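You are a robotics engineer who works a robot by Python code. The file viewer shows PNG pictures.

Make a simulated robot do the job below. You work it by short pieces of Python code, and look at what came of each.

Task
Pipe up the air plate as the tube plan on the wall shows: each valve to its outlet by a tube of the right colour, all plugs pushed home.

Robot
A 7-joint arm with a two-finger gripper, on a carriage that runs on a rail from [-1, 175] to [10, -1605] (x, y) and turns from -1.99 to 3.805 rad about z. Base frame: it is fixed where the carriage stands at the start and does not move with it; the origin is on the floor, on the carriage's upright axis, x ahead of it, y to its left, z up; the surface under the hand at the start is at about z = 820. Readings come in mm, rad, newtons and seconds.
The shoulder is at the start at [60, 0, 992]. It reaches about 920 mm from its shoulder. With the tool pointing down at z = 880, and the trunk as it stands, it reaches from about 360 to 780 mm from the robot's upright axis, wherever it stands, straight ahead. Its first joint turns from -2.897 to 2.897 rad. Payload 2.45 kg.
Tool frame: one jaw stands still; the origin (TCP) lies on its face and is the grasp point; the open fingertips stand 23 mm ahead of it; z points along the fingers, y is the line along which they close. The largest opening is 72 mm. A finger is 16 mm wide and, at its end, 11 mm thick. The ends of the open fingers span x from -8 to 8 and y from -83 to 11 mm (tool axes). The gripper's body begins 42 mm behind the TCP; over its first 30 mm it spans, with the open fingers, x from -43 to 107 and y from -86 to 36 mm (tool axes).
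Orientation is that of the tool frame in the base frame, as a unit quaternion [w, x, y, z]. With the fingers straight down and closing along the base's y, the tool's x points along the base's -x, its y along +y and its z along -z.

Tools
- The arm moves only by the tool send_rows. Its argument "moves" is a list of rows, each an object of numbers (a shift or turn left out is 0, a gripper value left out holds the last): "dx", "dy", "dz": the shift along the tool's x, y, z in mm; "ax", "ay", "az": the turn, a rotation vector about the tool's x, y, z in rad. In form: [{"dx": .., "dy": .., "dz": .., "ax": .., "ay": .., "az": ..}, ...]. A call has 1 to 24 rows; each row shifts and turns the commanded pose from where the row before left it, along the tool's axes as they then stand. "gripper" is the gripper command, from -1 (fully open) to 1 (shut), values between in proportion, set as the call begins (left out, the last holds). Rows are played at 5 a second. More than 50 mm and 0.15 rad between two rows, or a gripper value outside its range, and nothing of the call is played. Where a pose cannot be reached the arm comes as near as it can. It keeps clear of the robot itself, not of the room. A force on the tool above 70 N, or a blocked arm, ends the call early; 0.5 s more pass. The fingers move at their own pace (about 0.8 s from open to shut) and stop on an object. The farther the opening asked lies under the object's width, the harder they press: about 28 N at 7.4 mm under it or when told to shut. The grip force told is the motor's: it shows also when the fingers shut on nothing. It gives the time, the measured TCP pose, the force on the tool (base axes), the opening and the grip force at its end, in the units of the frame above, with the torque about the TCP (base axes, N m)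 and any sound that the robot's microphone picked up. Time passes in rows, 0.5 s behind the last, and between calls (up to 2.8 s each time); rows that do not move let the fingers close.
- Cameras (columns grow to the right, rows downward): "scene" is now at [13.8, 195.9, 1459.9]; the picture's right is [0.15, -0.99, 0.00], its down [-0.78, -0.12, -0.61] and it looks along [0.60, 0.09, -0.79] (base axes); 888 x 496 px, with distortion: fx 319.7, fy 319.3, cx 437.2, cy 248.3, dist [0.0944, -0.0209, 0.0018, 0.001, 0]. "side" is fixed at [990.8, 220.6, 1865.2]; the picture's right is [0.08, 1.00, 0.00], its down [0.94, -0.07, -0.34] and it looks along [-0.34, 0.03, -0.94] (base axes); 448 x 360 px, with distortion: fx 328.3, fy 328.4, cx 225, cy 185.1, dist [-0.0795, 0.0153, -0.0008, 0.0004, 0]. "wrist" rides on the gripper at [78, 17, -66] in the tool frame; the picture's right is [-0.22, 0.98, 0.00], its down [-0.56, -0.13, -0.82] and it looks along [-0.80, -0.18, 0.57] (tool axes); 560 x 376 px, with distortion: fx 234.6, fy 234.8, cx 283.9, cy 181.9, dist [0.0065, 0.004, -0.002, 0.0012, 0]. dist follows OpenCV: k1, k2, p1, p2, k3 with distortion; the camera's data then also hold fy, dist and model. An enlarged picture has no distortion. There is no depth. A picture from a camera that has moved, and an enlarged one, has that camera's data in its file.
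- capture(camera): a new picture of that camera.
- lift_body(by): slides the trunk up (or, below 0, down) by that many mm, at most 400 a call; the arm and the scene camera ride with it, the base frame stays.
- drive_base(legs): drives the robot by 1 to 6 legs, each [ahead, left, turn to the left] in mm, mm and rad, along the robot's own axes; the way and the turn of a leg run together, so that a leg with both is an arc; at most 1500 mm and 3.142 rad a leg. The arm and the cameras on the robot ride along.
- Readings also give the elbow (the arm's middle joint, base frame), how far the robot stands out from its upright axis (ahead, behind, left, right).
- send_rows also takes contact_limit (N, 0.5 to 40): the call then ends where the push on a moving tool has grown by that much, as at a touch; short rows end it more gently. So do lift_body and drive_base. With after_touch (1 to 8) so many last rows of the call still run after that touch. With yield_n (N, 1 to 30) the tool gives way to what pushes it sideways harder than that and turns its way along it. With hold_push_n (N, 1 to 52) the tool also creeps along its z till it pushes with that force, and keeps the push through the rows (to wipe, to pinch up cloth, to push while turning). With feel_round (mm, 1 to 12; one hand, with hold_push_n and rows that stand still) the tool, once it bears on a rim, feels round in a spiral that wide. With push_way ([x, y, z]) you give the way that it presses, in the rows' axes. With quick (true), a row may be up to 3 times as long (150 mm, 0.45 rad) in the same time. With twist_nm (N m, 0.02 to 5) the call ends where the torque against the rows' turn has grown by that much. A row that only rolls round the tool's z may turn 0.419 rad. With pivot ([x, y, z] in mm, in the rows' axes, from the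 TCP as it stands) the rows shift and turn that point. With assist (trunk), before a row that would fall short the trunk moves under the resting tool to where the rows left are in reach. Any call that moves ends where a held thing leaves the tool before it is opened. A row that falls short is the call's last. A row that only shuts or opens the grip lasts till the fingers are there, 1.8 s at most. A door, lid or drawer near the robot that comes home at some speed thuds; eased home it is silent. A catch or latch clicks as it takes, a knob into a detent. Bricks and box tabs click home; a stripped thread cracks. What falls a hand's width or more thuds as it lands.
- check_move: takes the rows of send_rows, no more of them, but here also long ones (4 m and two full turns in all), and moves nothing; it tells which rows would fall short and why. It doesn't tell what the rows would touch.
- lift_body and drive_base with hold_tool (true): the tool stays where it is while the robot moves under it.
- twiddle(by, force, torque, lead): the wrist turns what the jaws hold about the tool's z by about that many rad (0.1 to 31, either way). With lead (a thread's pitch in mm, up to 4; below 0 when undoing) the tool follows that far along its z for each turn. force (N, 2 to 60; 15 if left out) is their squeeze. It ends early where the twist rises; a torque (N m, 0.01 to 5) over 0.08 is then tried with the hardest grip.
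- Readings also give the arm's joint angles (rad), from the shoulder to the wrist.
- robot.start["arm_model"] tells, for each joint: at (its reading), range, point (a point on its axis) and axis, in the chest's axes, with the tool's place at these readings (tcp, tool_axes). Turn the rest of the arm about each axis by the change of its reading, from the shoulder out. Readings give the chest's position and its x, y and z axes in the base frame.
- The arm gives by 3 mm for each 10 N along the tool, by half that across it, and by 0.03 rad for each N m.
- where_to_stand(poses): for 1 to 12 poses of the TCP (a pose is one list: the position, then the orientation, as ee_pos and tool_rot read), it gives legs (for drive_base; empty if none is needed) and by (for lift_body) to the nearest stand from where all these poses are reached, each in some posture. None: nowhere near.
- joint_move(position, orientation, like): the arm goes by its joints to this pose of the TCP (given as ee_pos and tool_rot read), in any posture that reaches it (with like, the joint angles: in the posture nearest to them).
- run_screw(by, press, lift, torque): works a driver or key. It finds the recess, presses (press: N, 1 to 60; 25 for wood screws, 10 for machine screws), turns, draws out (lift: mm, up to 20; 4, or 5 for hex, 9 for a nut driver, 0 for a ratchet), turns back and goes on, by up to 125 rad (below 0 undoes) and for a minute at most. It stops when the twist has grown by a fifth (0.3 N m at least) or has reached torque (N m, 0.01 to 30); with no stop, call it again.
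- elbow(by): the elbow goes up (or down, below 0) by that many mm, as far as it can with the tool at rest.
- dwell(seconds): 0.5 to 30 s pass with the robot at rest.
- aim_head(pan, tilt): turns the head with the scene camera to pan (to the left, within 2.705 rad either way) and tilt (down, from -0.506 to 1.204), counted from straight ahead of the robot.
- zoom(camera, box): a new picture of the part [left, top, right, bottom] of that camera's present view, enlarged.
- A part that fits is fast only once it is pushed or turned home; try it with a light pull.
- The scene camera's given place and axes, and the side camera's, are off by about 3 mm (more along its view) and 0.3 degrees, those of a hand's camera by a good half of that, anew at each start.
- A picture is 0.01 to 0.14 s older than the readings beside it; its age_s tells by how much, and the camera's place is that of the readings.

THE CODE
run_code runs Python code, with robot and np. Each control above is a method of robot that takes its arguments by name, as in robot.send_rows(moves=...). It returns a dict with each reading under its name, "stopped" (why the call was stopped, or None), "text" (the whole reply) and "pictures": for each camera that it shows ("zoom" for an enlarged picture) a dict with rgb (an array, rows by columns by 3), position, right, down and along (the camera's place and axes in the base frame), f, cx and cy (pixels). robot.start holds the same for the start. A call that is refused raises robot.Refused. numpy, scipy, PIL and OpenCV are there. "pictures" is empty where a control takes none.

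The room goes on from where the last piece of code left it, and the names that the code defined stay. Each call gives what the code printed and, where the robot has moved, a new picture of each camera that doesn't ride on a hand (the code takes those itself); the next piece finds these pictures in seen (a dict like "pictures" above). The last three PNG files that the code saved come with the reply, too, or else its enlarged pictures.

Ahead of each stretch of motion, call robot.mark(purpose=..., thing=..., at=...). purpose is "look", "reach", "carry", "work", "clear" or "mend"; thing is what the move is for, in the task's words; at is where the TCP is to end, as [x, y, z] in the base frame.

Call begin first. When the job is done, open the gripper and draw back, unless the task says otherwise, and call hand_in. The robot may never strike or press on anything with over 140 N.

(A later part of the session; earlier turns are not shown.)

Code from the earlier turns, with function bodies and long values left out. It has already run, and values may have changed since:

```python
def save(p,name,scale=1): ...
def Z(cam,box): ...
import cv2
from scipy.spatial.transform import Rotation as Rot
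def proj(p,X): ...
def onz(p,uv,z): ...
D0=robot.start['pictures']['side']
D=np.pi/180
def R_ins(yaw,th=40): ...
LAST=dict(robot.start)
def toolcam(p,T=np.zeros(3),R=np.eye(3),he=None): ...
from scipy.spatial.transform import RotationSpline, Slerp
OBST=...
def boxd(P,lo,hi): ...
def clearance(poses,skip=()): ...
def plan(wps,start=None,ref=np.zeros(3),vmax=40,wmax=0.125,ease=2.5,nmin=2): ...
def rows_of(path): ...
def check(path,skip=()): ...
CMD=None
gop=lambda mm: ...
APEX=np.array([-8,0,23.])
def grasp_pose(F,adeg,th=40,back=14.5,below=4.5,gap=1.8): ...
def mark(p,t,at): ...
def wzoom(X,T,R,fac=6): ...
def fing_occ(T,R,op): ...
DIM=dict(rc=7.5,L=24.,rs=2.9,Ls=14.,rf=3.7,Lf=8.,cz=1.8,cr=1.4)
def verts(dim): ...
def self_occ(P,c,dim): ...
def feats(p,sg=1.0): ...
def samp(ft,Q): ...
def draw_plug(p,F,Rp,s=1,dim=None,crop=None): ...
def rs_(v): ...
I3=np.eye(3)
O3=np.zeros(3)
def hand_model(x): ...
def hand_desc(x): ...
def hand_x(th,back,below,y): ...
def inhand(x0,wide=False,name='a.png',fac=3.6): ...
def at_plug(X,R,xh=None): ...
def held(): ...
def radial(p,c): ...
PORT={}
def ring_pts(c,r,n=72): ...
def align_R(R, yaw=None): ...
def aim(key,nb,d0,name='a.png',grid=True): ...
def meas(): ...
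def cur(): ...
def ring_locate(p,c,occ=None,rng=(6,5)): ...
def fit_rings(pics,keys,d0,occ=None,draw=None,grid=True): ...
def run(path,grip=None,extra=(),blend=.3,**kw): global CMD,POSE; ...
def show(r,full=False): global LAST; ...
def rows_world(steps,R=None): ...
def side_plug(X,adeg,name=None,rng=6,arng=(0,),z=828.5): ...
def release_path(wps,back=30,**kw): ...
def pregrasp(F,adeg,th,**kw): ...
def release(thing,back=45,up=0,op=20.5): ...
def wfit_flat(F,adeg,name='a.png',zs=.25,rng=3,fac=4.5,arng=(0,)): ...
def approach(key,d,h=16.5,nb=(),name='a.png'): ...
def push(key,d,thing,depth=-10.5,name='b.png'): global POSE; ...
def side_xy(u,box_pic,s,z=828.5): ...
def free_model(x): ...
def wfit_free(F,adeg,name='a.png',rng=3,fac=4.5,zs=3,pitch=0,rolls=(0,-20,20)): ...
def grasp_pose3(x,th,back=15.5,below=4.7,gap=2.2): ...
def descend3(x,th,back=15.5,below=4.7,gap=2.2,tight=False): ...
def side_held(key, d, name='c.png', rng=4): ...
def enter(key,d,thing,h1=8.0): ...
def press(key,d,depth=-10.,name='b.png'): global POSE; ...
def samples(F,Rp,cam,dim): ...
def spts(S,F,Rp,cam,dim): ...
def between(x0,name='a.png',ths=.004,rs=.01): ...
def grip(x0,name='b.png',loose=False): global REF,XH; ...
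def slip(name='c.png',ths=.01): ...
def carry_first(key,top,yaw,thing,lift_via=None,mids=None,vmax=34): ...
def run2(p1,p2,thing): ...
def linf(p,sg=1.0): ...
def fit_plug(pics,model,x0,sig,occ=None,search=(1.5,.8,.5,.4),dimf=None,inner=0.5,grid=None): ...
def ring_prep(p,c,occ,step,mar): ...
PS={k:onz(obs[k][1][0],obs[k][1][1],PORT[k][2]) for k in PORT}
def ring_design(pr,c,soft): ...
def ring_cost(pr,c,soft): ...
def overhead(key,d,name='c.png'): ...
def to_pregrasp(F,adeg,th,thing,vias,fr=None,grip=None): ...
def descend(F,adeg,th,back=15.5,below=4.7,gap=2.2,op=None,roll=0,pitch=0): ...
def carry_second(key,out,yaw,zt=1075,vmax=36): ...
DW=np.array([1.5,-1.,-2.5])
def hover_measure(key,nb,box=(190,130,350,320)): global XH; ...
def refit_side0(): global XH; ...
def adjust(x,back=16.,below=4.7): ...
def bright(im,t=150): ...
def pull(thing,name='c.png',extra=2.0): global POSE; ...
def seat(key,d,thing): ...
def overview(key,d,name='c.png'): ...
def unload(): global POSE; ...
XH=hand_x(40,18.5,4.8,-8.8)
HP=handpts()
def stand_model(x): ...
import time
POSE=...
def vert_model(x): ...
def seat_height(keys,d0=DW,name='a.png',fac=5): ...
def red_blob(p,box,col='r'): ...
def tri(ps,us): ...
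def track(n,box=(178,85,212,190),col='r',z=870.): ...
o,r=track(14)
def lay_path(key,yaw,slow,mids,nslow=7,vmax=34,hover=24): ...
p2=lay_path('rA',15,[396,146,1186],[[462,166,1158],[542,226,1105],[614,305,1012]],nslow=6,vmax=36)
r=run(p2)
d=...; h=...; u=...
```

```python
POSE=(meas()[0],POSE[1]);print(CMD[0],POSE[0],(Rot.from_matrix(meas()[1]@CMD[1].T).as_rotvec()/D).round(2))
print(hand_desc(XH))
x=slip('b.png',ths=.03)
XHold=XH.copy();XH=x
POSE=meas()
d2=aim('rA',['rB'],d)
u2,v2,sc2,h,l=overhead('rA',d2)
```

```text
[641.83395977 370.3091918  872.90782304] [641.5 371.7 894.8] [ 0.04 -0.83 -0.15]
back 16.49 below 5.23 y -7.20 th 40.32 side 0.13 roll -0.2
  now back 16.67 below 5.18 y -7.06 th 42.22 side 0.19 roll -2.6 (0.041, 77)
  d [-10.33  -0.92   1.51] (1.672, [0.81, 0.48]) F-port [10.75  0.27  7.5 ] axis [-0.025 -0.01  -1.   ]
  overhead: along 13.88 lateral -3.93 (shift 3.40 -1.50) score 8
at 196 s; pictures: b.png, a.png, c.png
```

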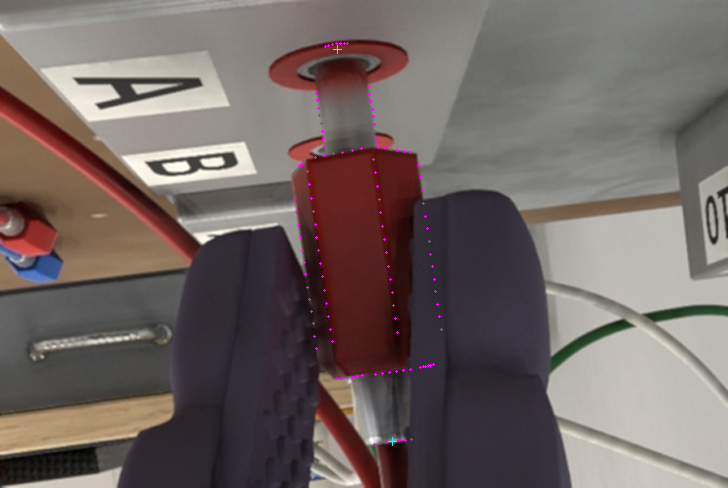

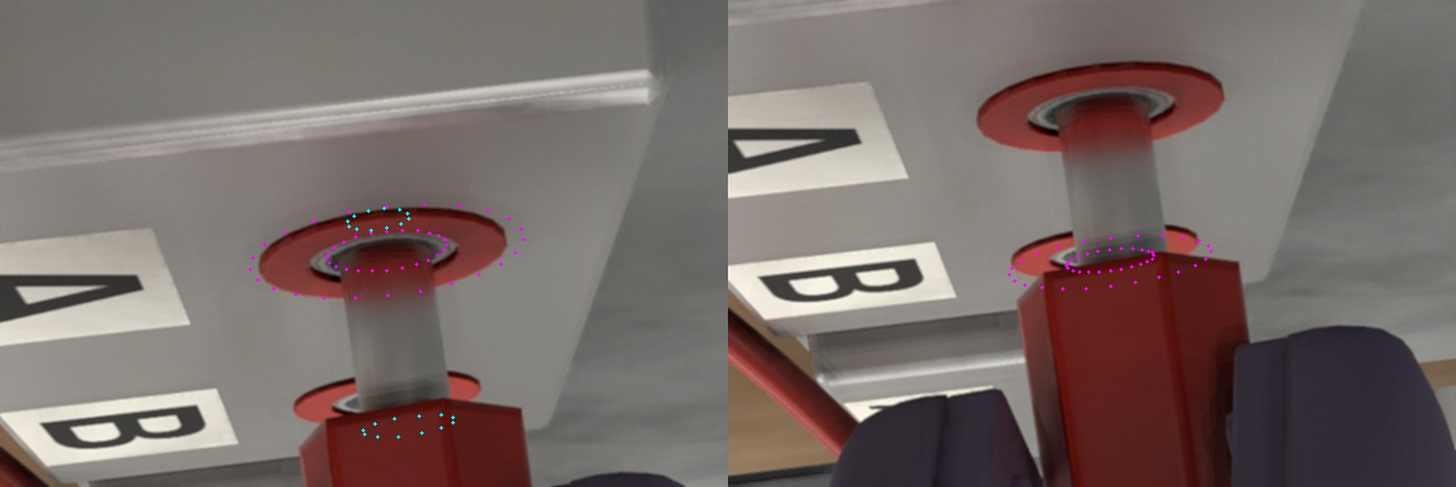

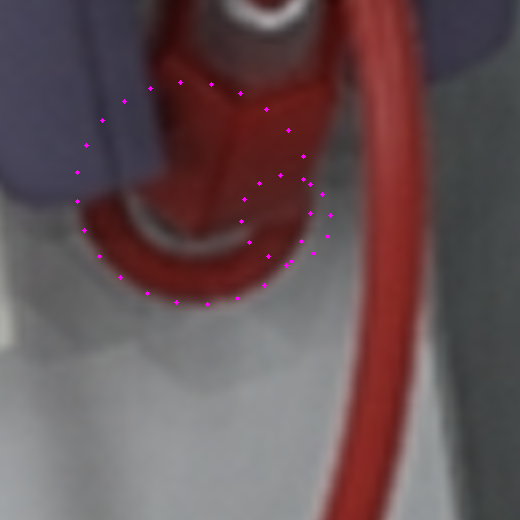

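```python
def press_by(dz,dxy=(0,0),n=5,name=None):
    # press down by dz (commanded); keeps PRE = how far the command lies under the tool
    global POSE,PRE
    T,R=cur();st=np.array([dxy[0],dxy[1],-dz])/n
    r=robot.send_rows(moves=rows_world([st]*n+[[0,0,0]]),contact_limit=27);show(r)
    Tm,Rm=meas()
    PRE=0. if r['stopped'] else float(np.clip(Tm[2]-(T[2]-dz),0,max(r['wrist_force'][2],0)/1.25))
    POSE=(Tm,R);print('   preload',round(PRE,1))
    if name: save(wzoom(hand_model(XH)[0],O3,I3,4),name,1.3)
    return r
def pull2(thing,name='b.png',want=2.8):
    global POSE,PRE
    T,R=cur();f=LAST['wrist_force'][2];k=float(np.clip(f/PRE,1.3,2.6)) if PRE>3 else 2.
    up=(f+want)/k
    mark('work','light pull on '+thing,T)
    r=robot.send_rows(moves=rows_world([[0,0,up/3]]*3)+[{},{}]);show(r);print('   k %.2f up %.1f'%(k,up))
    POSE=(meas()[0],R);globals()['KZ']=k
    if name: save(wzoom(hand_model(XH)[0],O3,I3,4),name,1.3)
    return r
mark('mend','press red plug home in POT A again',[641.5,371.5,883.2])
r=press_by(19.5,(-.7,0),name='a.png')
if 'snap' in r['text']: r=pull2('red plug in POT A')
```

```text
clock 197.8 | pos [642.5, 370.7, 882.9] | force [-2.7, -1.8, 15.7] | torque [-0.03, -0.01, -0.04] | width 13.8 | force 27.7 | joint angles [-0.173, 0.707, -0.079, 1.888, 0.084, -0.202, 0.089]
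    None ['heard: snap']
   preload 7.6
clock 198.9 | pos [642.9, 370.8, 883.2] | force [0.1, -2.8, -3.7] | torque [-0.08, 0.04, -0.07] | width 13.8 | force 27.8 | joint angles [-0.176, 0.703, -0.08, 1.883, 0.08, -0.178, 0.084]
    None ['mean force: [0.82, -2.04, -2.29]']
   k 2.07 up 9.0
at 199 s; pictures: scene, side, a.png, b.png
```

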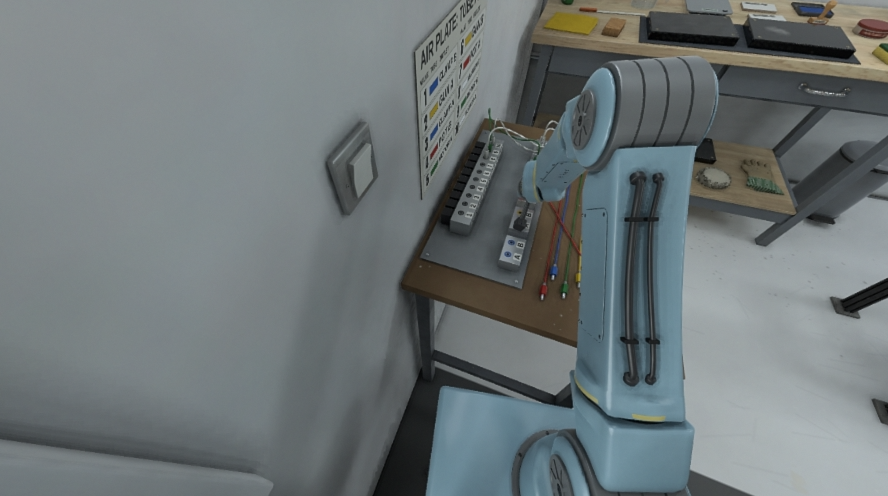

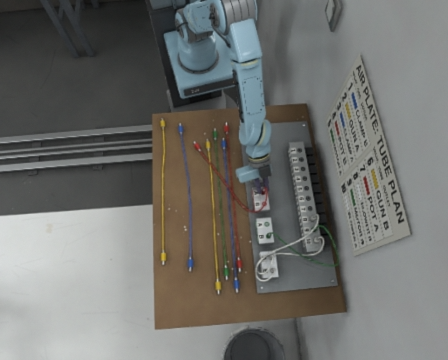

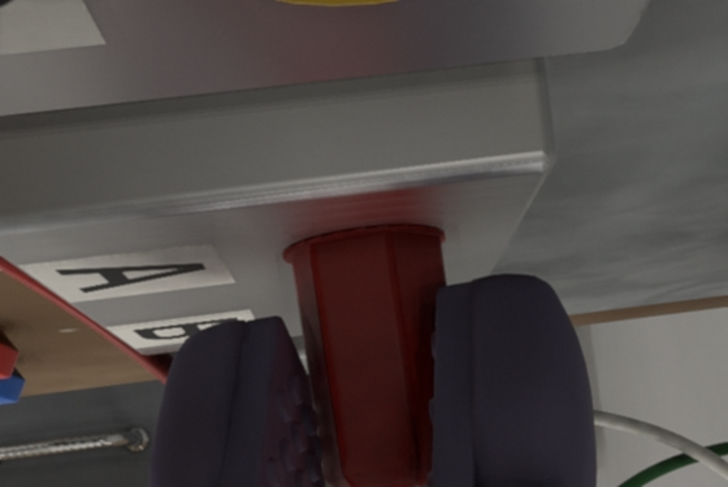

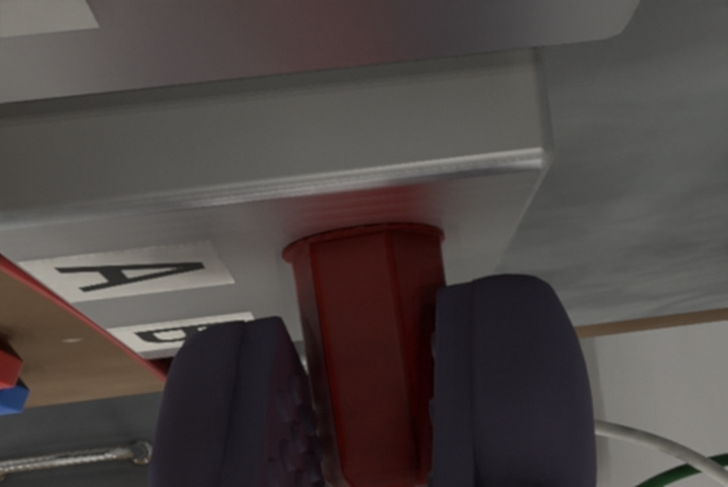

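```python
def release2(thing,back=45,op=20.5,up=0):
    global POSE
    T,R=cur();y=R[:,1];z=R[:,2];f=min(LAST['wrist_force'][2],0);dn=np.array([0,0,(f-.5)/KZ])
    T0=T-dn  # the command stands over the tool by the pull
    path=[(T0,R),(T+y*.4,R),(T+y*1.1,R),(T+y*2.0-z*3,R),(T+y*2.3-z*.35*back+[0,0,up*.2],R),(T+y*2.3-z*back+[0,0,up],R)]
    mark('clear',thing,path[-1][0]);return run(path,grip=gop(op))
r=release2('red plug in POT A')
print(seat_height(['rA']))
Fl,al=side_plug([455,156],213,'b.png',rng=9,arng=(-12,-6,0,6,12))
```

```text
clock 200.4 | pos [613.1, 368.5, 916.3] | force [0.7, 0.0, 0.2] | torque [-0.04, 0.0, 0.0] | width 20.6 | force 0.1 | joint angles [-0.206, 0.595, -0.101, 1.977, 0.086, -0.159, 0.077]
   err [-0.8  2.8 -1. ] [-0.02 -0.15  0.12]
   rA plug [ 2.7 -1.5 -2.2] (0.043, 71) face over ring foot 0.25
{'rA': np.float64(0.2500000000000133)}
  side plug [452.  157.7 828.5] 208.6 (0.15, 109)
at 200 s; pictures: scene, side, a.png, b.png
```

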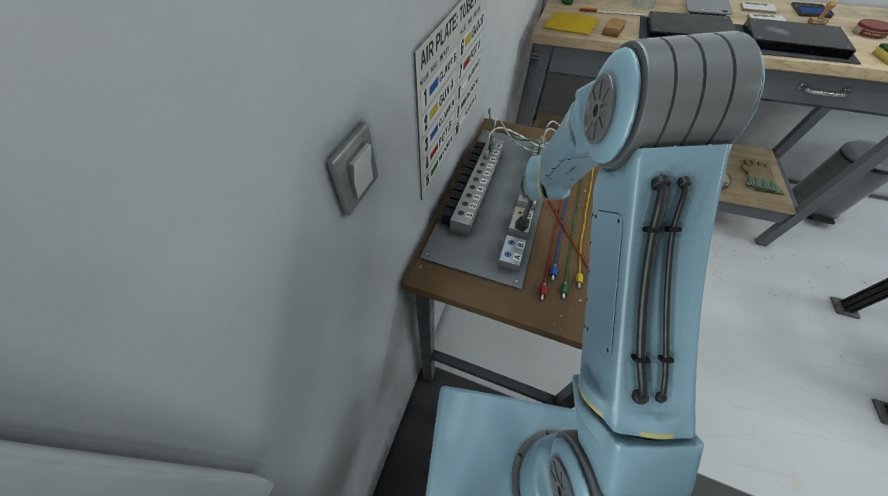

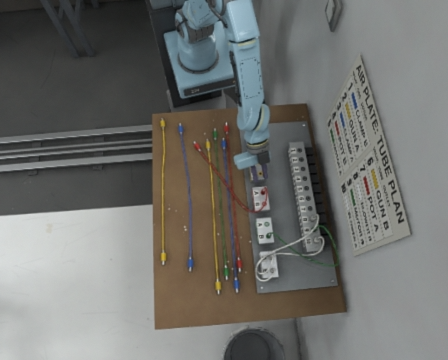

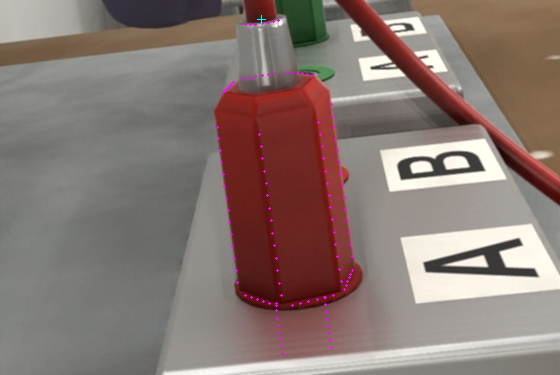

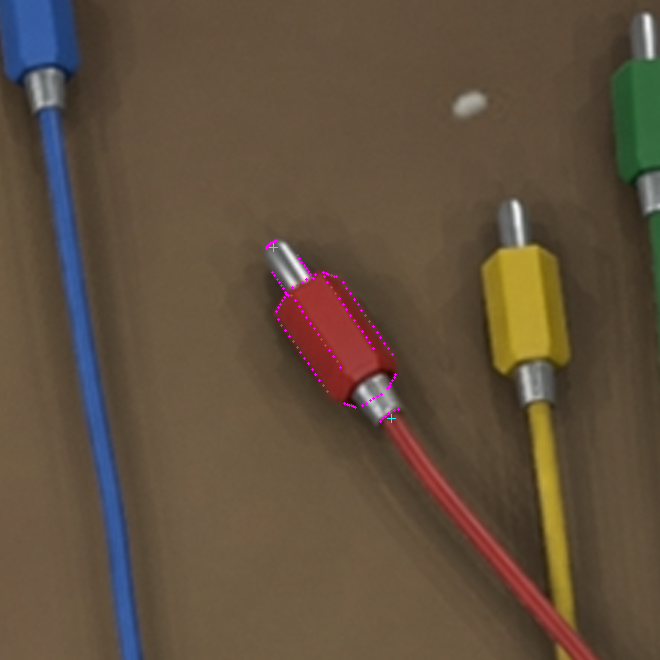

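```python
r=to_pregrasp(Fl,al,40,'loose plug of the red tube',[[572,328,965],[520,218,925]],fr=[.22,.78])
if not r['stopped']:
    xl=wfit_free(Fl,al,zs=1.0)
```

```text
rows 16 clear {'fing': (27.8, 'table'), 'fing_p': (20.6, 'rA'), 'body': (43.4, 'table'), 'body_p': (79.7, 'rA'), 'cam': (41.8, 'bblk'), 'cam_p': (140.8, 'rA')} | every row is in reach
clock 204.1 | pos [486.5, 187.0, 868.3] | force [-0.2, 0.0, -0.5] | torque [-0.02, -0.05, 0.04] | width 20.6 | force 0.0 | joint angles [-0.012, 0.871, -0.147, 1.649, -0.744, 1.735, -0.841]
   err [-0.5  0.1 -0.4] [0.2  0.01 0.04]
  wrist plug [452.7 158.3 826.9] [208.1   0.8   3.4] (0.019, 85)
  wrist plug [453.  158.5 827.8] [207.4  -0.5 -25.5] (0.05, 57)
  wrist plug [452.7 158.3 826.9] [208.    0.8   3.6] (0.02, 85)
at 204 s; pictures: scene, side, a.png
```

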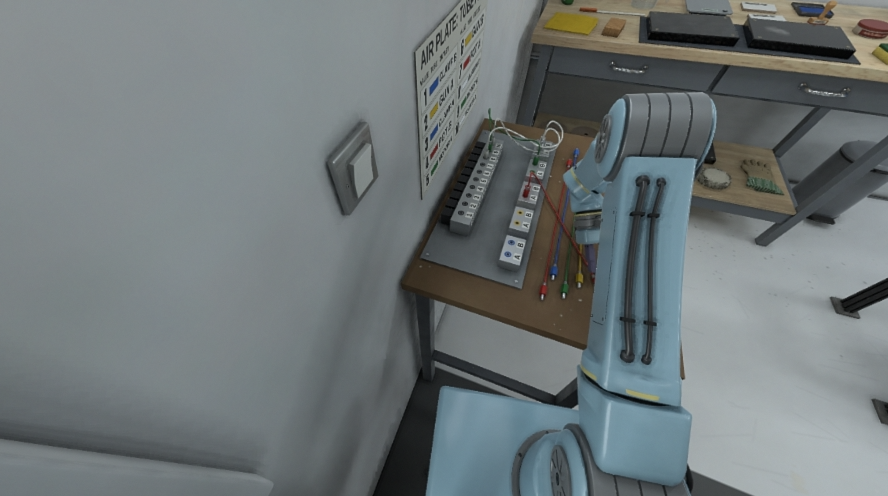

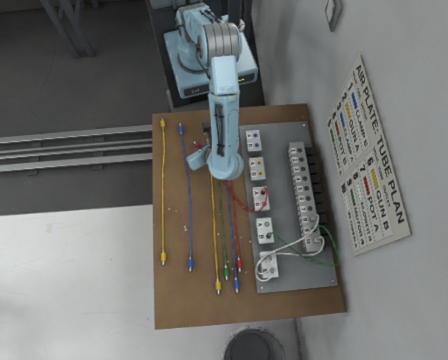

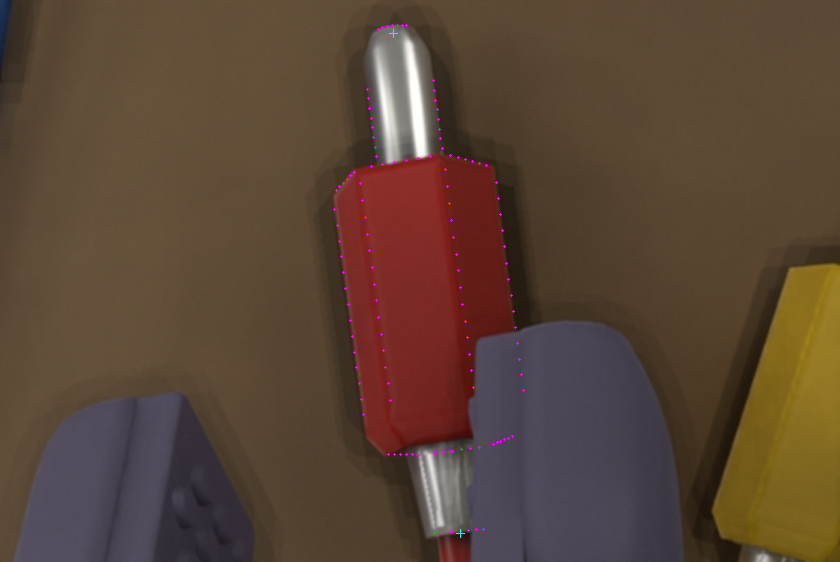

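```python
F=xl[:3].copy();F[2]=826.5
x=descend(F,xl[3]/D,40,back=16,below=5.4,gap=1.8)
```

```text
clock 205.8 | pos [473.0, 180.0, 840.6] | force [0.5, 0.4, 1.0] | torque [0.01, -0.04, -0.01] | width 20.6 | force 0.1 | joint angles [-0.002, 0.899, -0.141, 1.698, -0.7, 1.634, -0.778]
   err [-0.4  0.  -1.4] [ 0.2  -0.15  0.22]
  between back 16.99 below 5.78 y -10.04 th 40.26 side 0.25 roll 1.1 (0.024, 96)
at 206 s; pictures: scene, side, a.png
```

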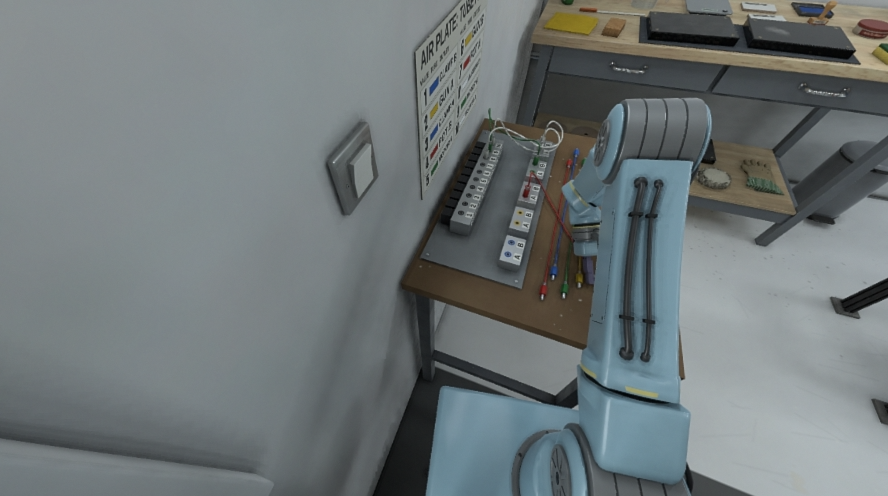

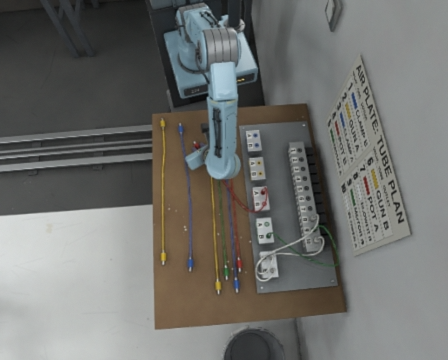

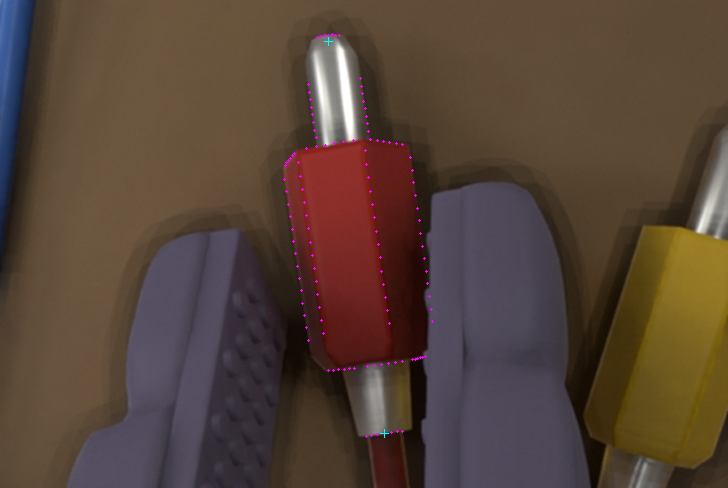

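```python
grip(x)
path=carry_second('v7','rA',22,zt=1060,vmax=33)
mark('carry','red tube to valve 7',path[-1][0]);r=run(path)
if not r['stopped']:
    d,u,v,sc,h,l=hover_measure('v7',['v6'])
```

```text
clock 206.8 | pos [473.0, 180.1, 840.5] | force [-0.6, -0.5, 0.1] | torque [-0.03, -0.03, 0.0] | width 13.3 | force 27.9 | joint angles [-0.005, 0.899, -0.143, 1.7, -0.703, 1.632, -0.771]
    None ['mean force: [0.14, -0.08, 0.6]']
  gripped back 17.03 below 5.73 y -7.13 th 40.30 side 0.48 roll 0.0 (0.021, 74)
rows 25 clear {'fing': (0.7, 'table'), 'fing_p': (21.6, 'v8'), 'body': (16.6, 'table'), 'body_p': (73.5, 'v8'), 'cam': (32.2, 'manif'), 'cam_p': (111.1, 'rA')} | every row is in reach
  final {'fing': (3.1, 'manif'), 'fing_p': (17.6, 'v8'), 'body': (46.0, 'manif'), 'body_p': (56.2, 'v8'), 'cam': (9.7, 'manif'), 'cam_p': (107.7, 'rA')}
clock 209.9 | pos [597.8, 364.7, 1073.1] | force [-0.5, -0.1, 0.1] | torque [0.0, 0.01, -0.01] | width 13.3 | force 28.1 | joint angles [-0.108, 0.375, 0.005, 1.684, -0.166, 0.731, -0.284]
clock 212.5 | pos [712.0, 508.5, 918.6] | force [0.5, -0.1, -0.1] | torque [-0.03, 0.0, 0.01] | width 13.3 | force 28.5 | joint angles [-0.325, 0.867, -0.093, 1.365, -0.113, 0.25, 0.091]
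   err [ 0.2 -1.1 -2.8] [-0.41  0.16  0.04]
  now back 17.16 below 5.34 y -7.09 th 40.97 side 0.05 roll -2.6 (0.04, 75)
  d [2.57 0.27 0.11] (1.639, [0.73, 0.33]) F-port [-0.98 -1.79 18.51] axis [-0.007 -0.013 -1.   ]
  overhead: along -0.56 lateral -1.92 (shift 1.00 -0.60) score 34
at 213 s; pictures: scene, side, a.png, c.png, b.png
```

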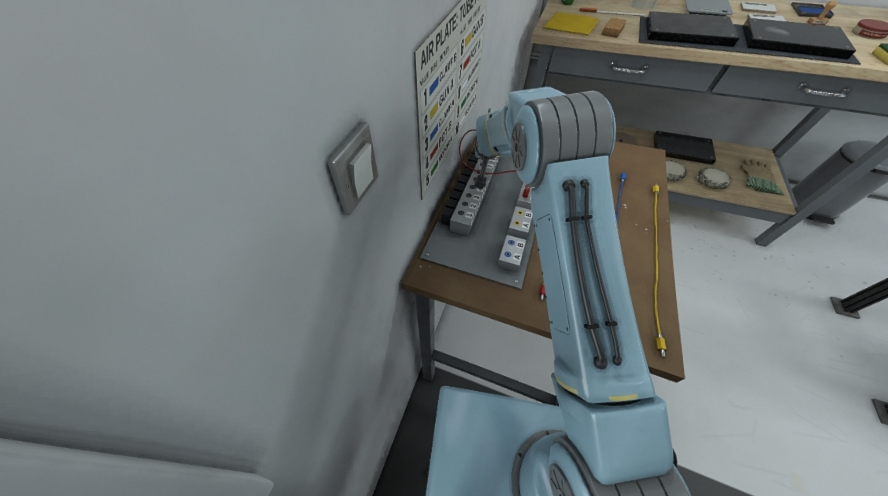

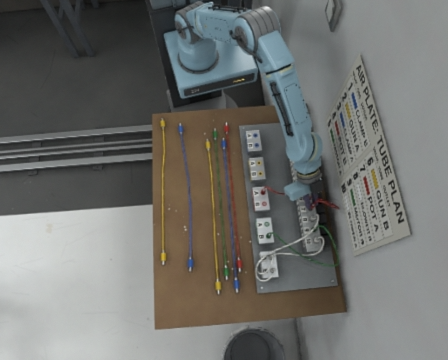

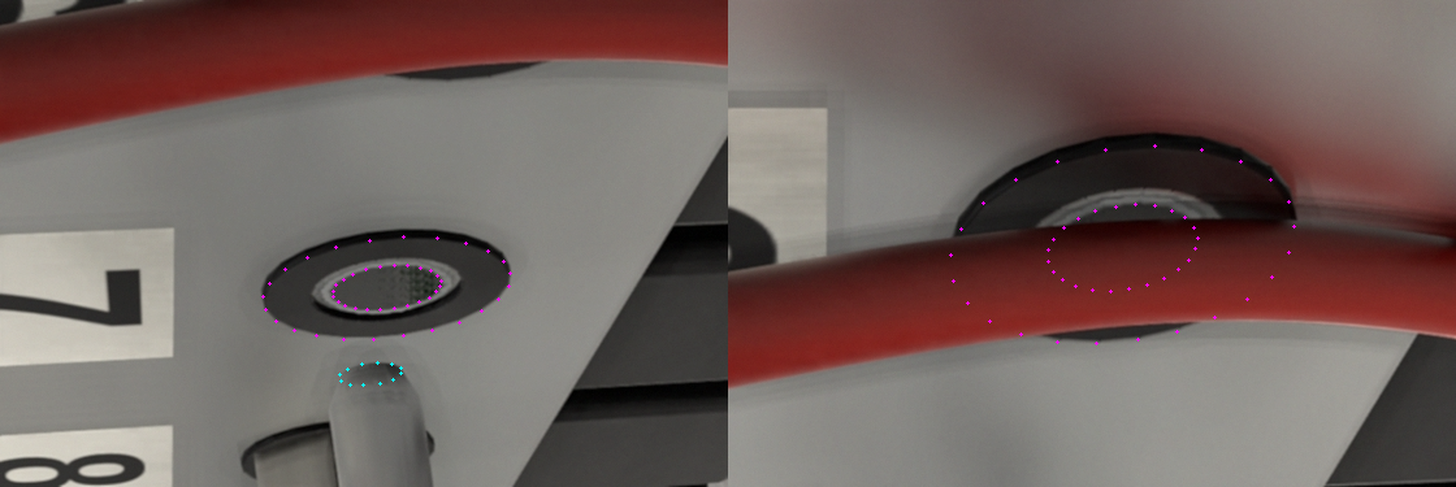

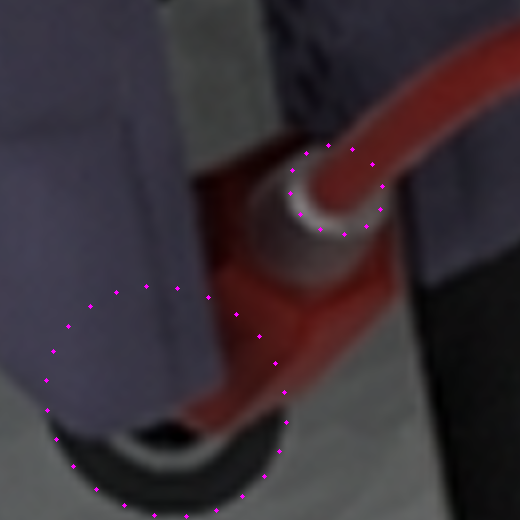

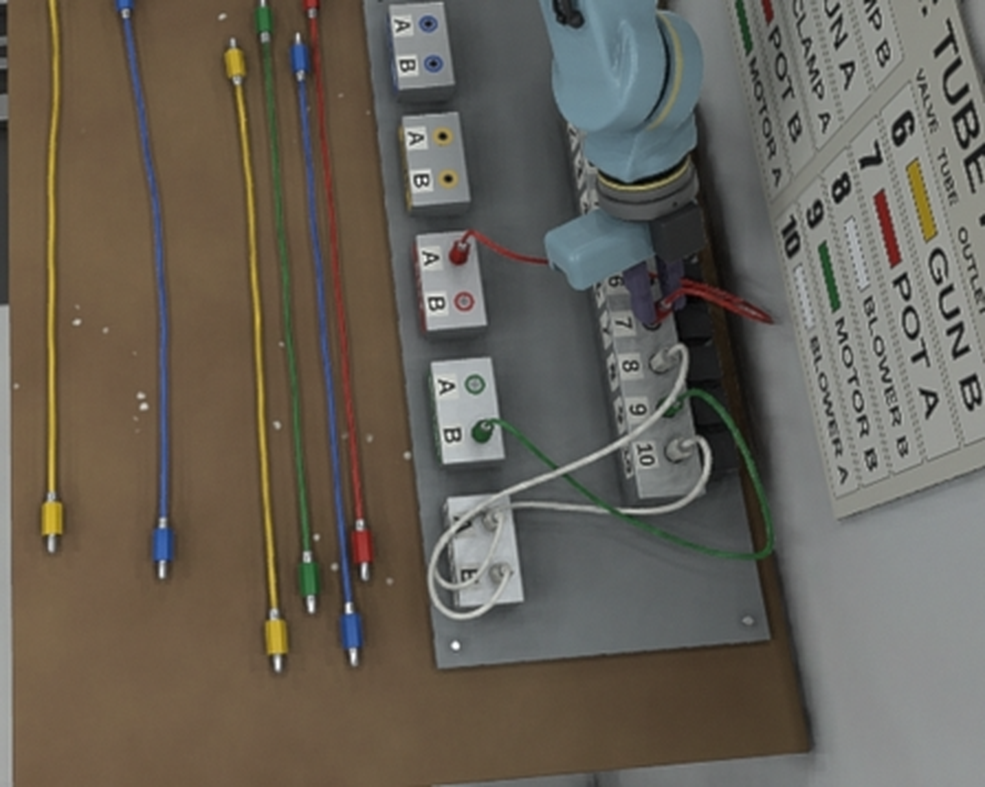

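```python
for k,v_ in HP.items(): print(k,v_.min(0),v_.max(0))
print(np.unique(HP['body'].round(0)[:,2]))
for zz in np.unique(HP['body'].round(0)[:,2]):
    q=HP['body'][HP['body'].round(0)[:,2]==zz];print(zz,q.min(0).round(0)[:2],q.max(0).round(0)[:2],len(q))
print(APEX,DIM)
T,R=cur()
PW=toolcam(robot.capture(camera='wrist')['pictures']['wrist'],T,R)
PSd=Z('side',[235,160,355,290]);PSc=Z('scene',[430,90,590,230])
save(PW['rgb'][::-1,::-1].copy(),'a.png',2);save(PSd,'b.png',2.4);save(PSc,'c.png',1.6)
```

```text
fing [ -8. -32. -42.] [ 8. 11. 23.]
body [ -54.44958731  -77.         -210.        ] [ 55.          54.86222426 -42.        ]
cam [ 67.87116639   2.67790845 -91.00604981] [108.0988737   35.79293844 -55.35393022]
[-210. -180. -160. -145. -125. -105.  -95.  -84.  -80.  -78.  -71.  -69.
  -62.  -60.  -52.  -51.  -43.  -42.]
-210.0 [-54. -55.] [55. 55.] 21
-180.0 [-54. -55.] [55. 55.] 21
-160.0 [-54. -55.] [55. 55.] 21
-145.0 [-39. -39.] [39. 39.] 21
-125.0 [-39. -39.] [39. 39.] 21
-105.0 [-39. -39.] [39. 39.] 21
-95.0 [-39. -39.] [39. 39.] 21
-84.0 [-39. -39.] [39. 39.] 21
-80.0 [-43. -15.] [-18.  15.] 16
-78.0 [-18. -77.] [18. 28.] 70
-71.0 [-43. -15.] [-18.  15.] 12
-69.0 [-18. -77.] [18. 28.] 34
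-62.0 [-43. -15.] [-18.  15.] 12
-60.0 [-18. -77.] [18. 28.] 34
-52.0 [-43. -15.] [-18.  15.] 12
-51.0 [-18. -77.] [18. 28.] 34
-43.0 [-43. -15.] [-18.  15.] 16
-42.0 [-18. -77.] [18. 28.] 70
[-8.  0. 23.] {'rc': 7.5, 'L': 23.85, 'rs': 3.0, 'Ls': 12.97, 'rf': 3.7, 'Lf': 8.17, 'cz': 1.6, 'cr': 1.15, 'rt': 1.95, 're': 2.95}
at 213 s; pictures: a.png, b.png, c.png
```

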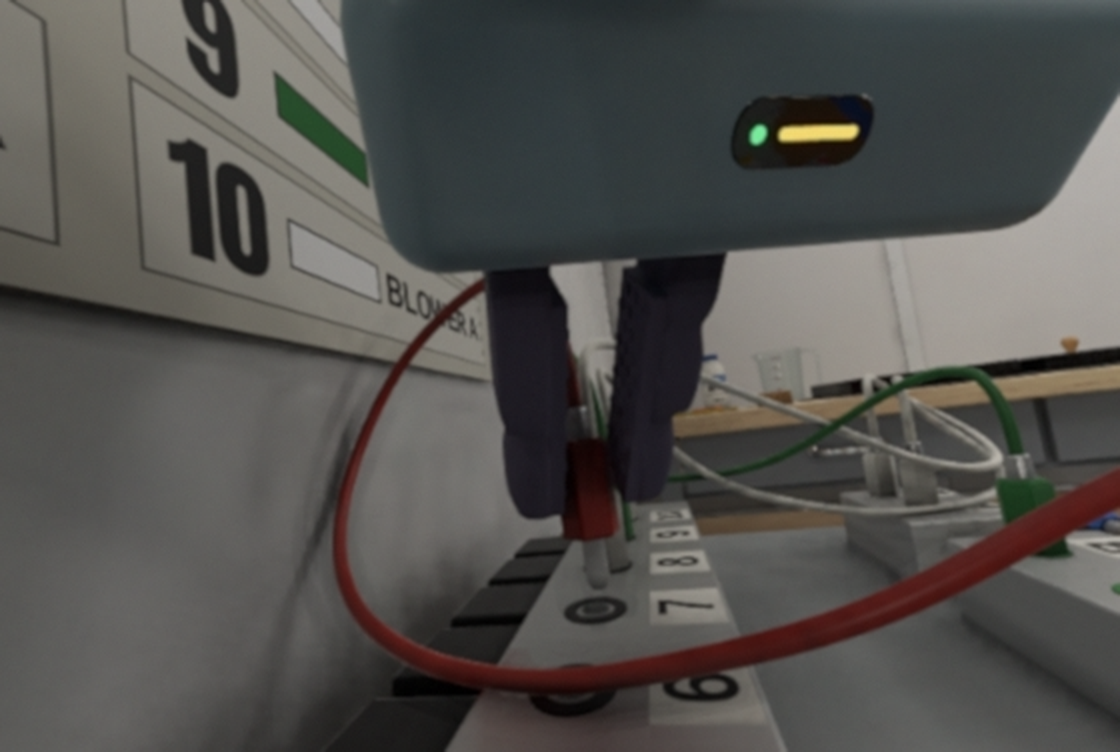

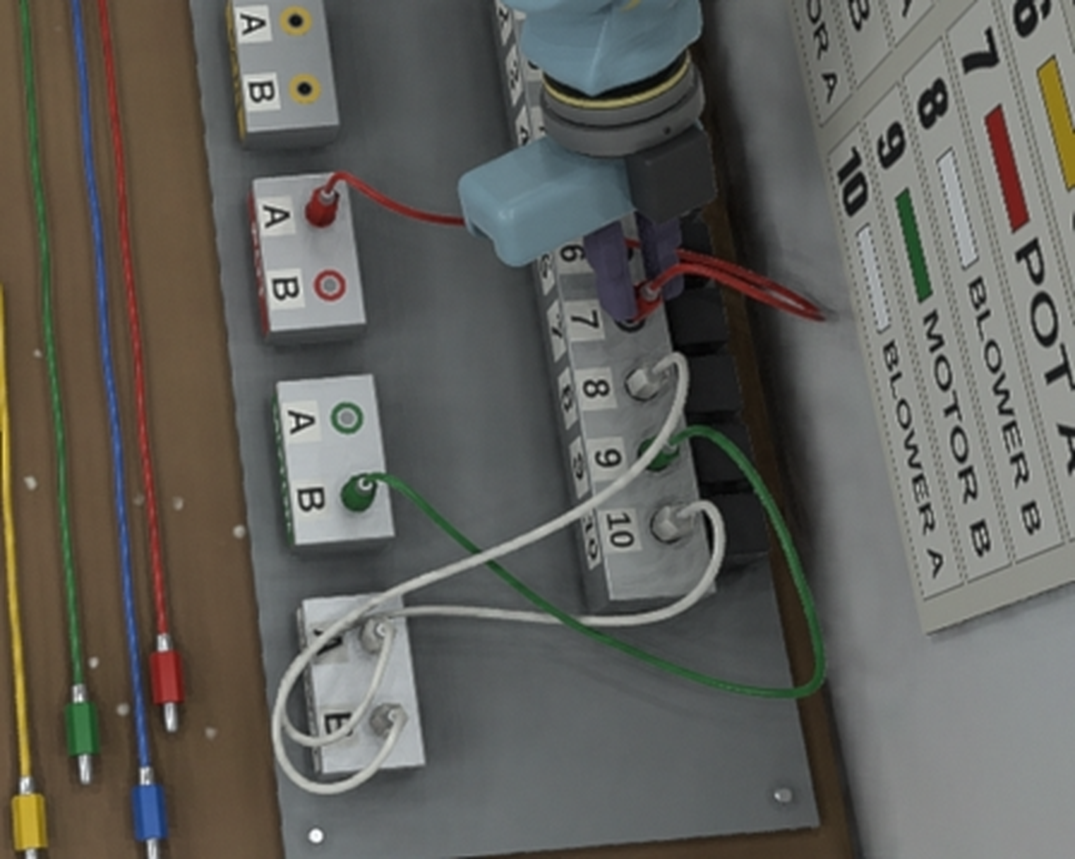

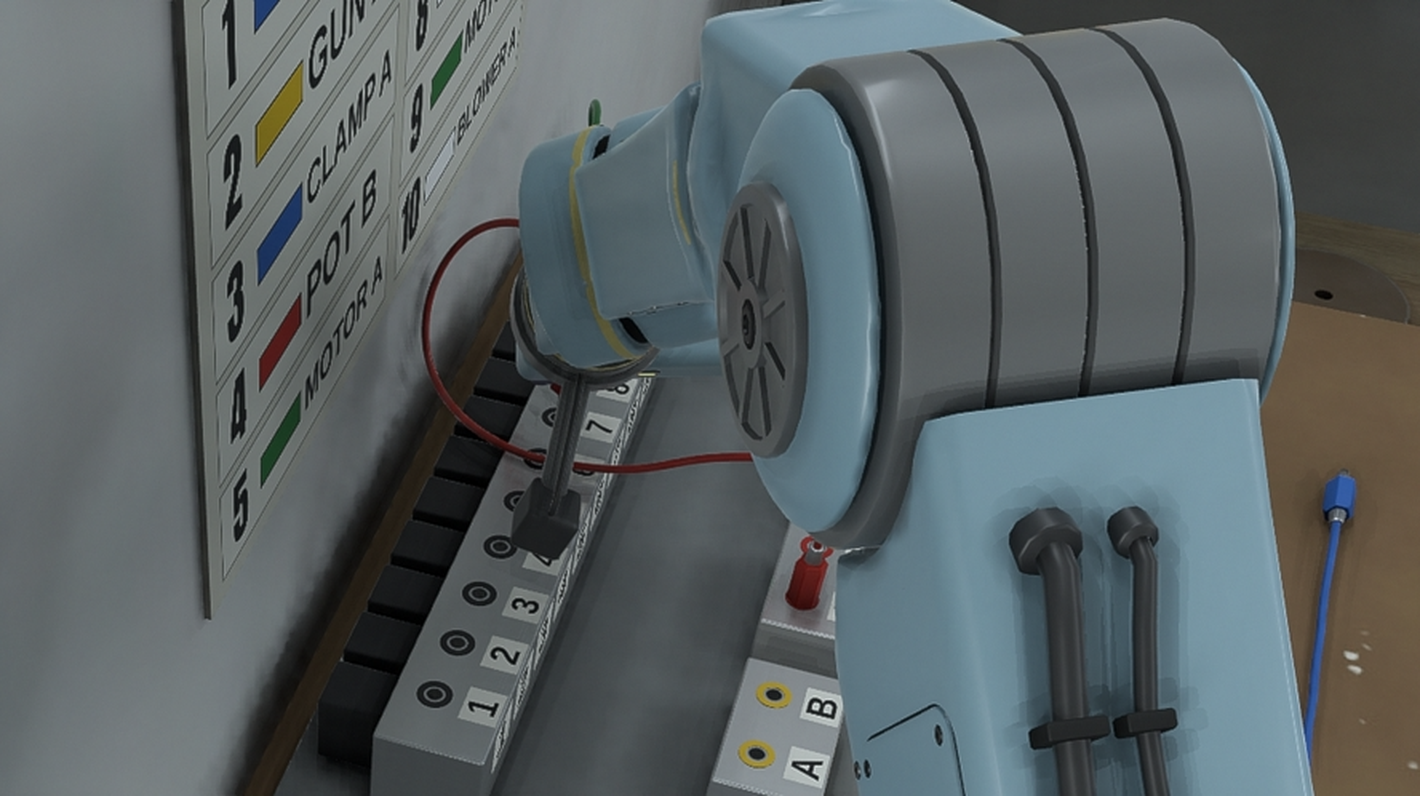

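```python
NS=28;ROD=dict(L=418.,Lg=70.,gj=1.,mu=.6)
STAT=[(np.array(a,float),np.array(b,float)) for a,b in [OBST[k] for k in OBST if k not in('wall','switch')]]+[(np.array([-500,591,0.]),np.array([1500,900,2500.]))]
SLO=np.array([a for a,b in STAT]);SHI=np.array([b for a,b in STAT])
def box_sdf(P,lo,hi):
    c=(lo+hi)/2;hw=(hi-lo)/2;q=P[:,None,:]-c[None];s=np.sign(q);a=np.abs(q)-hw[None]
    o=np.maximum(a,0);no=np.linalg.norm(o,axis=2);m=a.max(2);d=np.where(no>0,no,m)
    n=np.where((no>0)[...,None],o/np.maximum(no,1e-9)[...,None],(a==m[...,None])*1.)*s
    return d,n
def cap_sdf(P,A,B):
    ab=B-A;t=np.clip(((P[:,None]-A[None])*ab[None]).sum(2)/np.maximum((ab*ab).sum(1),1e-9)[None],0,1)
    q=P[:,None]-(A[None]+t[...,None]*ab[None]);d=np.linalg.norm(q,axis=2);return d,q/np.maximum(d,1e-9)[...,None],t
def hand_boxes(w):
    lo=np.array([[-8,0,-42],[-8,-w-11,-42],[-18,-77,-78],[-43,-15,-80],[68,3,-91],[15,5,-100]],float);hi=np.array([[8,11,23],[8,-w,23],[18,28,-42],[-18,15,-43],[108,36,-55],[80,25,-80]],float)
    return lo,hi
def ptrans(ts,u):
    for a,b in zip(ts[:-1],ts[1:]):
        u=u-(u@b)/(1+a@b)*(a+b)
    return u
class Rod:
    def __init__(s,X,tw=0.,**kw):
        s.p=dict(ROD,**kw);X=np.array(X,float);l=np.r_[0,np.cumsum(np.linalg.norm(np.diff(X,axis=0),axis=1))]
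        X=np.stack([np.interp(np.linspace(0,l[-1],NS+1),l,X[:,i]) for i in range(3)],1);t=np.diff(X,axis=0);s.t=t/np.linalg.norm(t,axis=1)[:,None]
        s.ds=s.p['L']/NS;s.tw=tw;s.off=None;s.fr=None;s.x0=X[0]
        sa=np.arange(2*NS+1)/2;s.W=np.clip(sa[:,None]-np.arange(NS)[None],0,1)*s.ds
    def copy(s):
        import copy;return copy.deepcopy(s)
    def pts(s,t=None): return s.x0+s.W@(s.t if t is None else t)
    def raw(s,t,e0,e1):
        ts=np.vstack([e0[1],t,e1[1]]);u=ptrans(ts,e0[2]);return np.arctan2(np.cross(u,e1[2])@e1[1],u@e1[2])
    def contacts(s,P,env):
        out=[];r=2.
        def add(d,n,idx=None,k=1.):
            i,j=np.nonzero(d<0);out.append((i,-d[i,j],n[i,j],np.full(len(i),k)))
        d,n=box_sdf(P,SLO,SHI);add(d-r,n)
        if env.get('caps') is not None:
            A,B,rr=env['caps'];d,n,_=cap_sdf(P,A,B);d=d-rr[None]-r;d[:2]=1;d[-2:]=1;add(d,n)
        nst=sum(len(o[0]) for o in out)
        if env.get('hand') is not None:
            T,R,w=env['hand'];Q=(P-T)@R;d,n=box_sdf(Q,*hand_boxes(w));d=d-r;d[:1]=1;d[-1:]=1;add(d,n@R.T)
            d,n,_=cap_sdf(Q,np.array([[0,0,-118.],[0,0,-190]]),np.array([[0,0,-150.],[0,0,-230]]));add(d-np.array([39,55.])-r,n@R.T)
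        if env.get('hcaps') is not None:
            A,B,rr=env['hcaps'];d,n,_=cap_sdf(P,A,B);d=d-rr[None]-r;d[:3]=1;d[-3:]=1;add(d,n)
        i,pen,n,k=[np.concatenate(z) for z in zip(*out)];st=np.arange(len(i))<nst
        dd=np.linalg.norm(P[:,None]-P[None],axis=2);a,b=np.nonzero(np.triu(dd<7.5,6))
        return i,pen,n,st,a,b,7.5-dd[a,b],(P[a]-P[b])/np.maximum(dd[a,b],1e-6)[:,None]
    def ener(s,t,e0,e1,env,P0,grad=False):
        # units: tube weight per mm = 1
        EI=s.p['Lg']**3;ds=s.ds;KC=400.;KE=3000.;KP=.004
        ts=np.vstack([e0[1],t]+([e1[1]] if e1 is not None else []));c=np.clip((ts[:-1]*ts[1:]).sum(1),-.999,1);ph=np.arccos(c)
        kb=np.full(len(c),EI/ds);kb[0]*=s.p.get('ke',2.)
        if e1 is not None: kb[-1]*=s.p.get('ke',2.)
        P=s.x0+s.W@t;E=.5*(kb*ph*ph).sum()+ds/2*P[:,2].sum()+.5*KP*((P-P0)**2).sum()
        th=0.
        if e1 is not None:
            th=s.raw(t,e0,e1)+s.off;th=s.tw+(th-s.tw+np.pi)%(2*np.pi)-np.pi;kt=s.p['gj']*EI/s.p['L'];ge=P[-1]-e1[0];E+=.5*kt*th*th+.5*KE*ge@ge
        i,pen,n,st,a,b,p2,n2=s.contacts(P,env);E+=.5*KC*((pen**2).sum()+(p2**2).sum())
        if s.fr is not None:
            fi,ff,fn=s.fr;dx=P[fi]-P0[fi];dx=dx-(dx*fn).sum(1)[:,None]*fn;sl=np.sqrt((dx*dx).sum(1)+.05**2);E+=(ff*sl).sum()
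        if not grad: return E,th
        G=KP*(P-P0);G[:,2]+=ds/2;HPm=np.zeros((len(P),3,3));HPm+=KP*np.eye(3)
        np.add.at(G,i,-KC*pen[:,None]*n);np.add.at(HPm,i,KC*n[:,:,None]*n[:,None,:])
        np.add.at(G,a,-KC*p2[:,None]*n2);np.add.at(G,b,KC*p2[:,None]*n2)
        if s.fr is not None:
            np.add.at(G,fi,(ff/sl)[:,None]*dx);np.add.at(HPm,fi,(ff/sl)[:,None,None]*(np.eye(3)-fn[:,:,None]*fn[:,None,:]))
        if e1 is not None: G[-1]+=KE*ge;HPm[-1]+=KE*np.eye(3)
        g=s.W.T@G;f=-kb*np.where(ph>1e-5,ph/np.maximum(np.sin(ph),1e-9),1.)
        gt=np.zeros_like(ts);gt[:-1]+=f[:,None]*ts[1:];gt[1:]+=f[:,None]*ts[:-1];gb=gt[1:NS+1]
        H=np.einsum('pi,pj,pab->iajb',s.W,s.W,HPm,optimize=True).reshape(3*NS,3*NS)
        if len(a):
            J=((s.W[a]-s.W[b])[:,:,None]*n2[:,None,:]).reshape(len(a),-1);H+=KC*J.T@J
        Lp=np.zeros((len(ts),len(ts)));ii=np.arange(len(c));Lp[ii,ii]+=kb;Lp[ii+1,ii+1]+=kb;Lp[ii,ii+1]-=kb;Lp[ii+1,ii]-=kb
        H+=np.kron(Lp[1:NS+1,1:NS+1],np.eye(3));H+=np.kron(np.diag(np.clip(-(g*t).sum(1),0,None)),np.eye(3))
        g=g+gb
        if e1 is not None:
            kv=np.cross(ts[:-1],ts[1:])/(1+c)[:,None];gth=(kv[:-1]+kv[1:]);g=g+kt*th*gth;H+=kt*np.outer(gth.ravel(),gth.ravel())
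        return E,th,g,H,(i[st],KC*pen[st],n[st])
    def relax(s,e0,e1,env={},it=25,tol=.02):
        s.x0=np.array(e0[0],float);P0=getattr(s,'P',None);P0=s.pts() if P0 is None else P0
        if s.off is None and e1 is not None: s.off=s.tw-s.raw(s.t,e0,e1)
        for k in range(it):
            E,th,g,H,ct=s.ener(s.t,e0,e1,env,P0,True);s.tw=th
            b1=np.cross(s.t,[.31,.53,.79]);b1/=np.linalg.norm(b1,axis=1)[:,None];b2=np.cross(s.t,b1);B=np.zeros((NS,3,NS,2));ii=np.arange(NS);B[ii,:,ii,0]=b1;B[ii,:,ii,1]=b2;B=B.reshape(3*NS,-1)
            dv=(B@np.linalg.solve(B.T@H@B,-B.T@g.ravel())).reshape(-1,3);mx=np.abs(s.W@dv).max();al=min(1.,3.5/max(mx,1e-9))
            for ls in range(7):
                t=s.t+al*dv;t/=np.linalg.norm(t,axis=1)[:,None];E2,th2=s.ener(t,e0,e1,env,P0)
                if E2<E: break
                al*=.4
            else: break
            s.t=t;s.tw=th2
            if mx*al<tol: break
        s.P=s.pts();s.fr=(ct[0],s.p['mu']*np.minimum(ct[1],300),ct[2]) if len(ct[0]) and s.p['mu']>0 else None;s.E=E
        return np.abs(s.P-P0).max()
UP=np.array([0,0,1.]);EX=np.array([1.,0,0])
def port_end(k,first=True,yaw=0.): return (PORT[k]+[0,0,32],UP if first else -UP,np.array([np.cos(yaw*D),np.sin(yaw*D),0]))
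def hand_end(T,R,xh,first=False):
    F,Rp=hand_model(xh);a=R@Rp[:,2];Fw=T+R@F;return (Fw-a*32,-a if first else a,R@Rp[:,0]),(np.array([Fw-a*17,Fw]),np.array([Fw-a*7,Fw+a*10]),np.array([7.5,3.]))
def plug_caps(keys,rods=()):
    A=[PORT[k]+[0,0,3.] for k in keys];B=[PORT[k]+[0,0,20.] for k in keys];rr=[7.5]*len(keys)
    for q in rods:
        P=q.P[::2];A+=list(P[:-1]);B+=list(P[1:]);rr+=[3.]*(len(P)-1)
    return np.array(A),np.array(B),np.array(rr)
def overlay(p,Ps,sc=1,cols=((0,255,255),(255,0,255),(255,255,0),(255,255,255),(255,128,0))):
    im=cv2.resize(p['rgb'],None,fx=sc,fy=sc,interpolation=cv2.INTER_CUBIC)
    for j,P in enumerate(Ps):
        P=P[(P-p['position'])@p['along']>15]
        for u_ in (proj(p,P)+.5)*sc-.5:
            if np.abs(u_).max()<1e4: cv2.circle(im,(int(u_[0]),int(u_[1])),2,cols[j%len(cols)],-1)
    return im
# present red loop
T,R=cur();e1,hc=hand_end(T-DW,R,XH);e0=port_end('rA');env=dict(hand=(T-DW,R,13.3),hcaps=hc,caps=plug_caps(['rA','v8','v9','gB']))
init=[e0[0],e0[0]+[0,10,35],[668,410,915],[680,460,885],[693,510,876],[705,560,885],[715,588,925],[722,570,965],[726,530,965],e1[0]+[0,2,20],e1[0]]
t0=time.time();res=[]
for Lg,tw in ((55,0),(70,0),(90,0)):
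    q=Rod(init,tw,Lg=Lg,mu=0)
    for k in range(12): m=q.relax(e0,e1,env)
    res.append(q);print(Lg,round(m,2),round(q.tw/D),q.P[::8].round(0).tolist())
print(time.time()-t0)
Ps=[q.P for q in res]
save(overlay(PW,[P+DW for P in Ps],2)[::-1,::-1].copy(),'a.png');save(overlay(PSd,[P+PS['v7']-PORT['v7'] for P in Ps],2.4),'b.png');save(overlay(PSc,Ps,1.4),'c.png')
```

```text
55 0.0 62 [[658.0, 369.0, 889.0], [650.0, 414.0, 915.0], [643.0, 468.0, 892.0], [651.0, 524.0, 874.0], [685.0, 572.0, 867.0], [729.0, 588.0, 898.0], [740.0, 555.0, 943.0], [727.0, 509.0, 926.0]]
70 0.01 48 [[658.0, 369.0, 889.0], [655.0, 411.0, 923.0], [653.0, 466.0, 903.0], [662.0, 519.0, 876.0], [691.0, 569.0, 872.0], [725.0, 589.0, 913.0], [734.0, 552.0, 955.0], [727.0, 509.0, 926.0]]
90 0.0 86 [[658.0, 369.0, 889.0], [655.0, 410.0, 925.0], [648.0, 466.0, 908.0], [642.0, 521.0, 887.0], [652.0, 576.0, 903.0], [683.0, 586.0, 950.0], [715.0, 543.0, 968.0], [727.0, 509.0, 926.0]]
1.427065134048462
at 213 s; pictures: a.png, b.png, c.png
```

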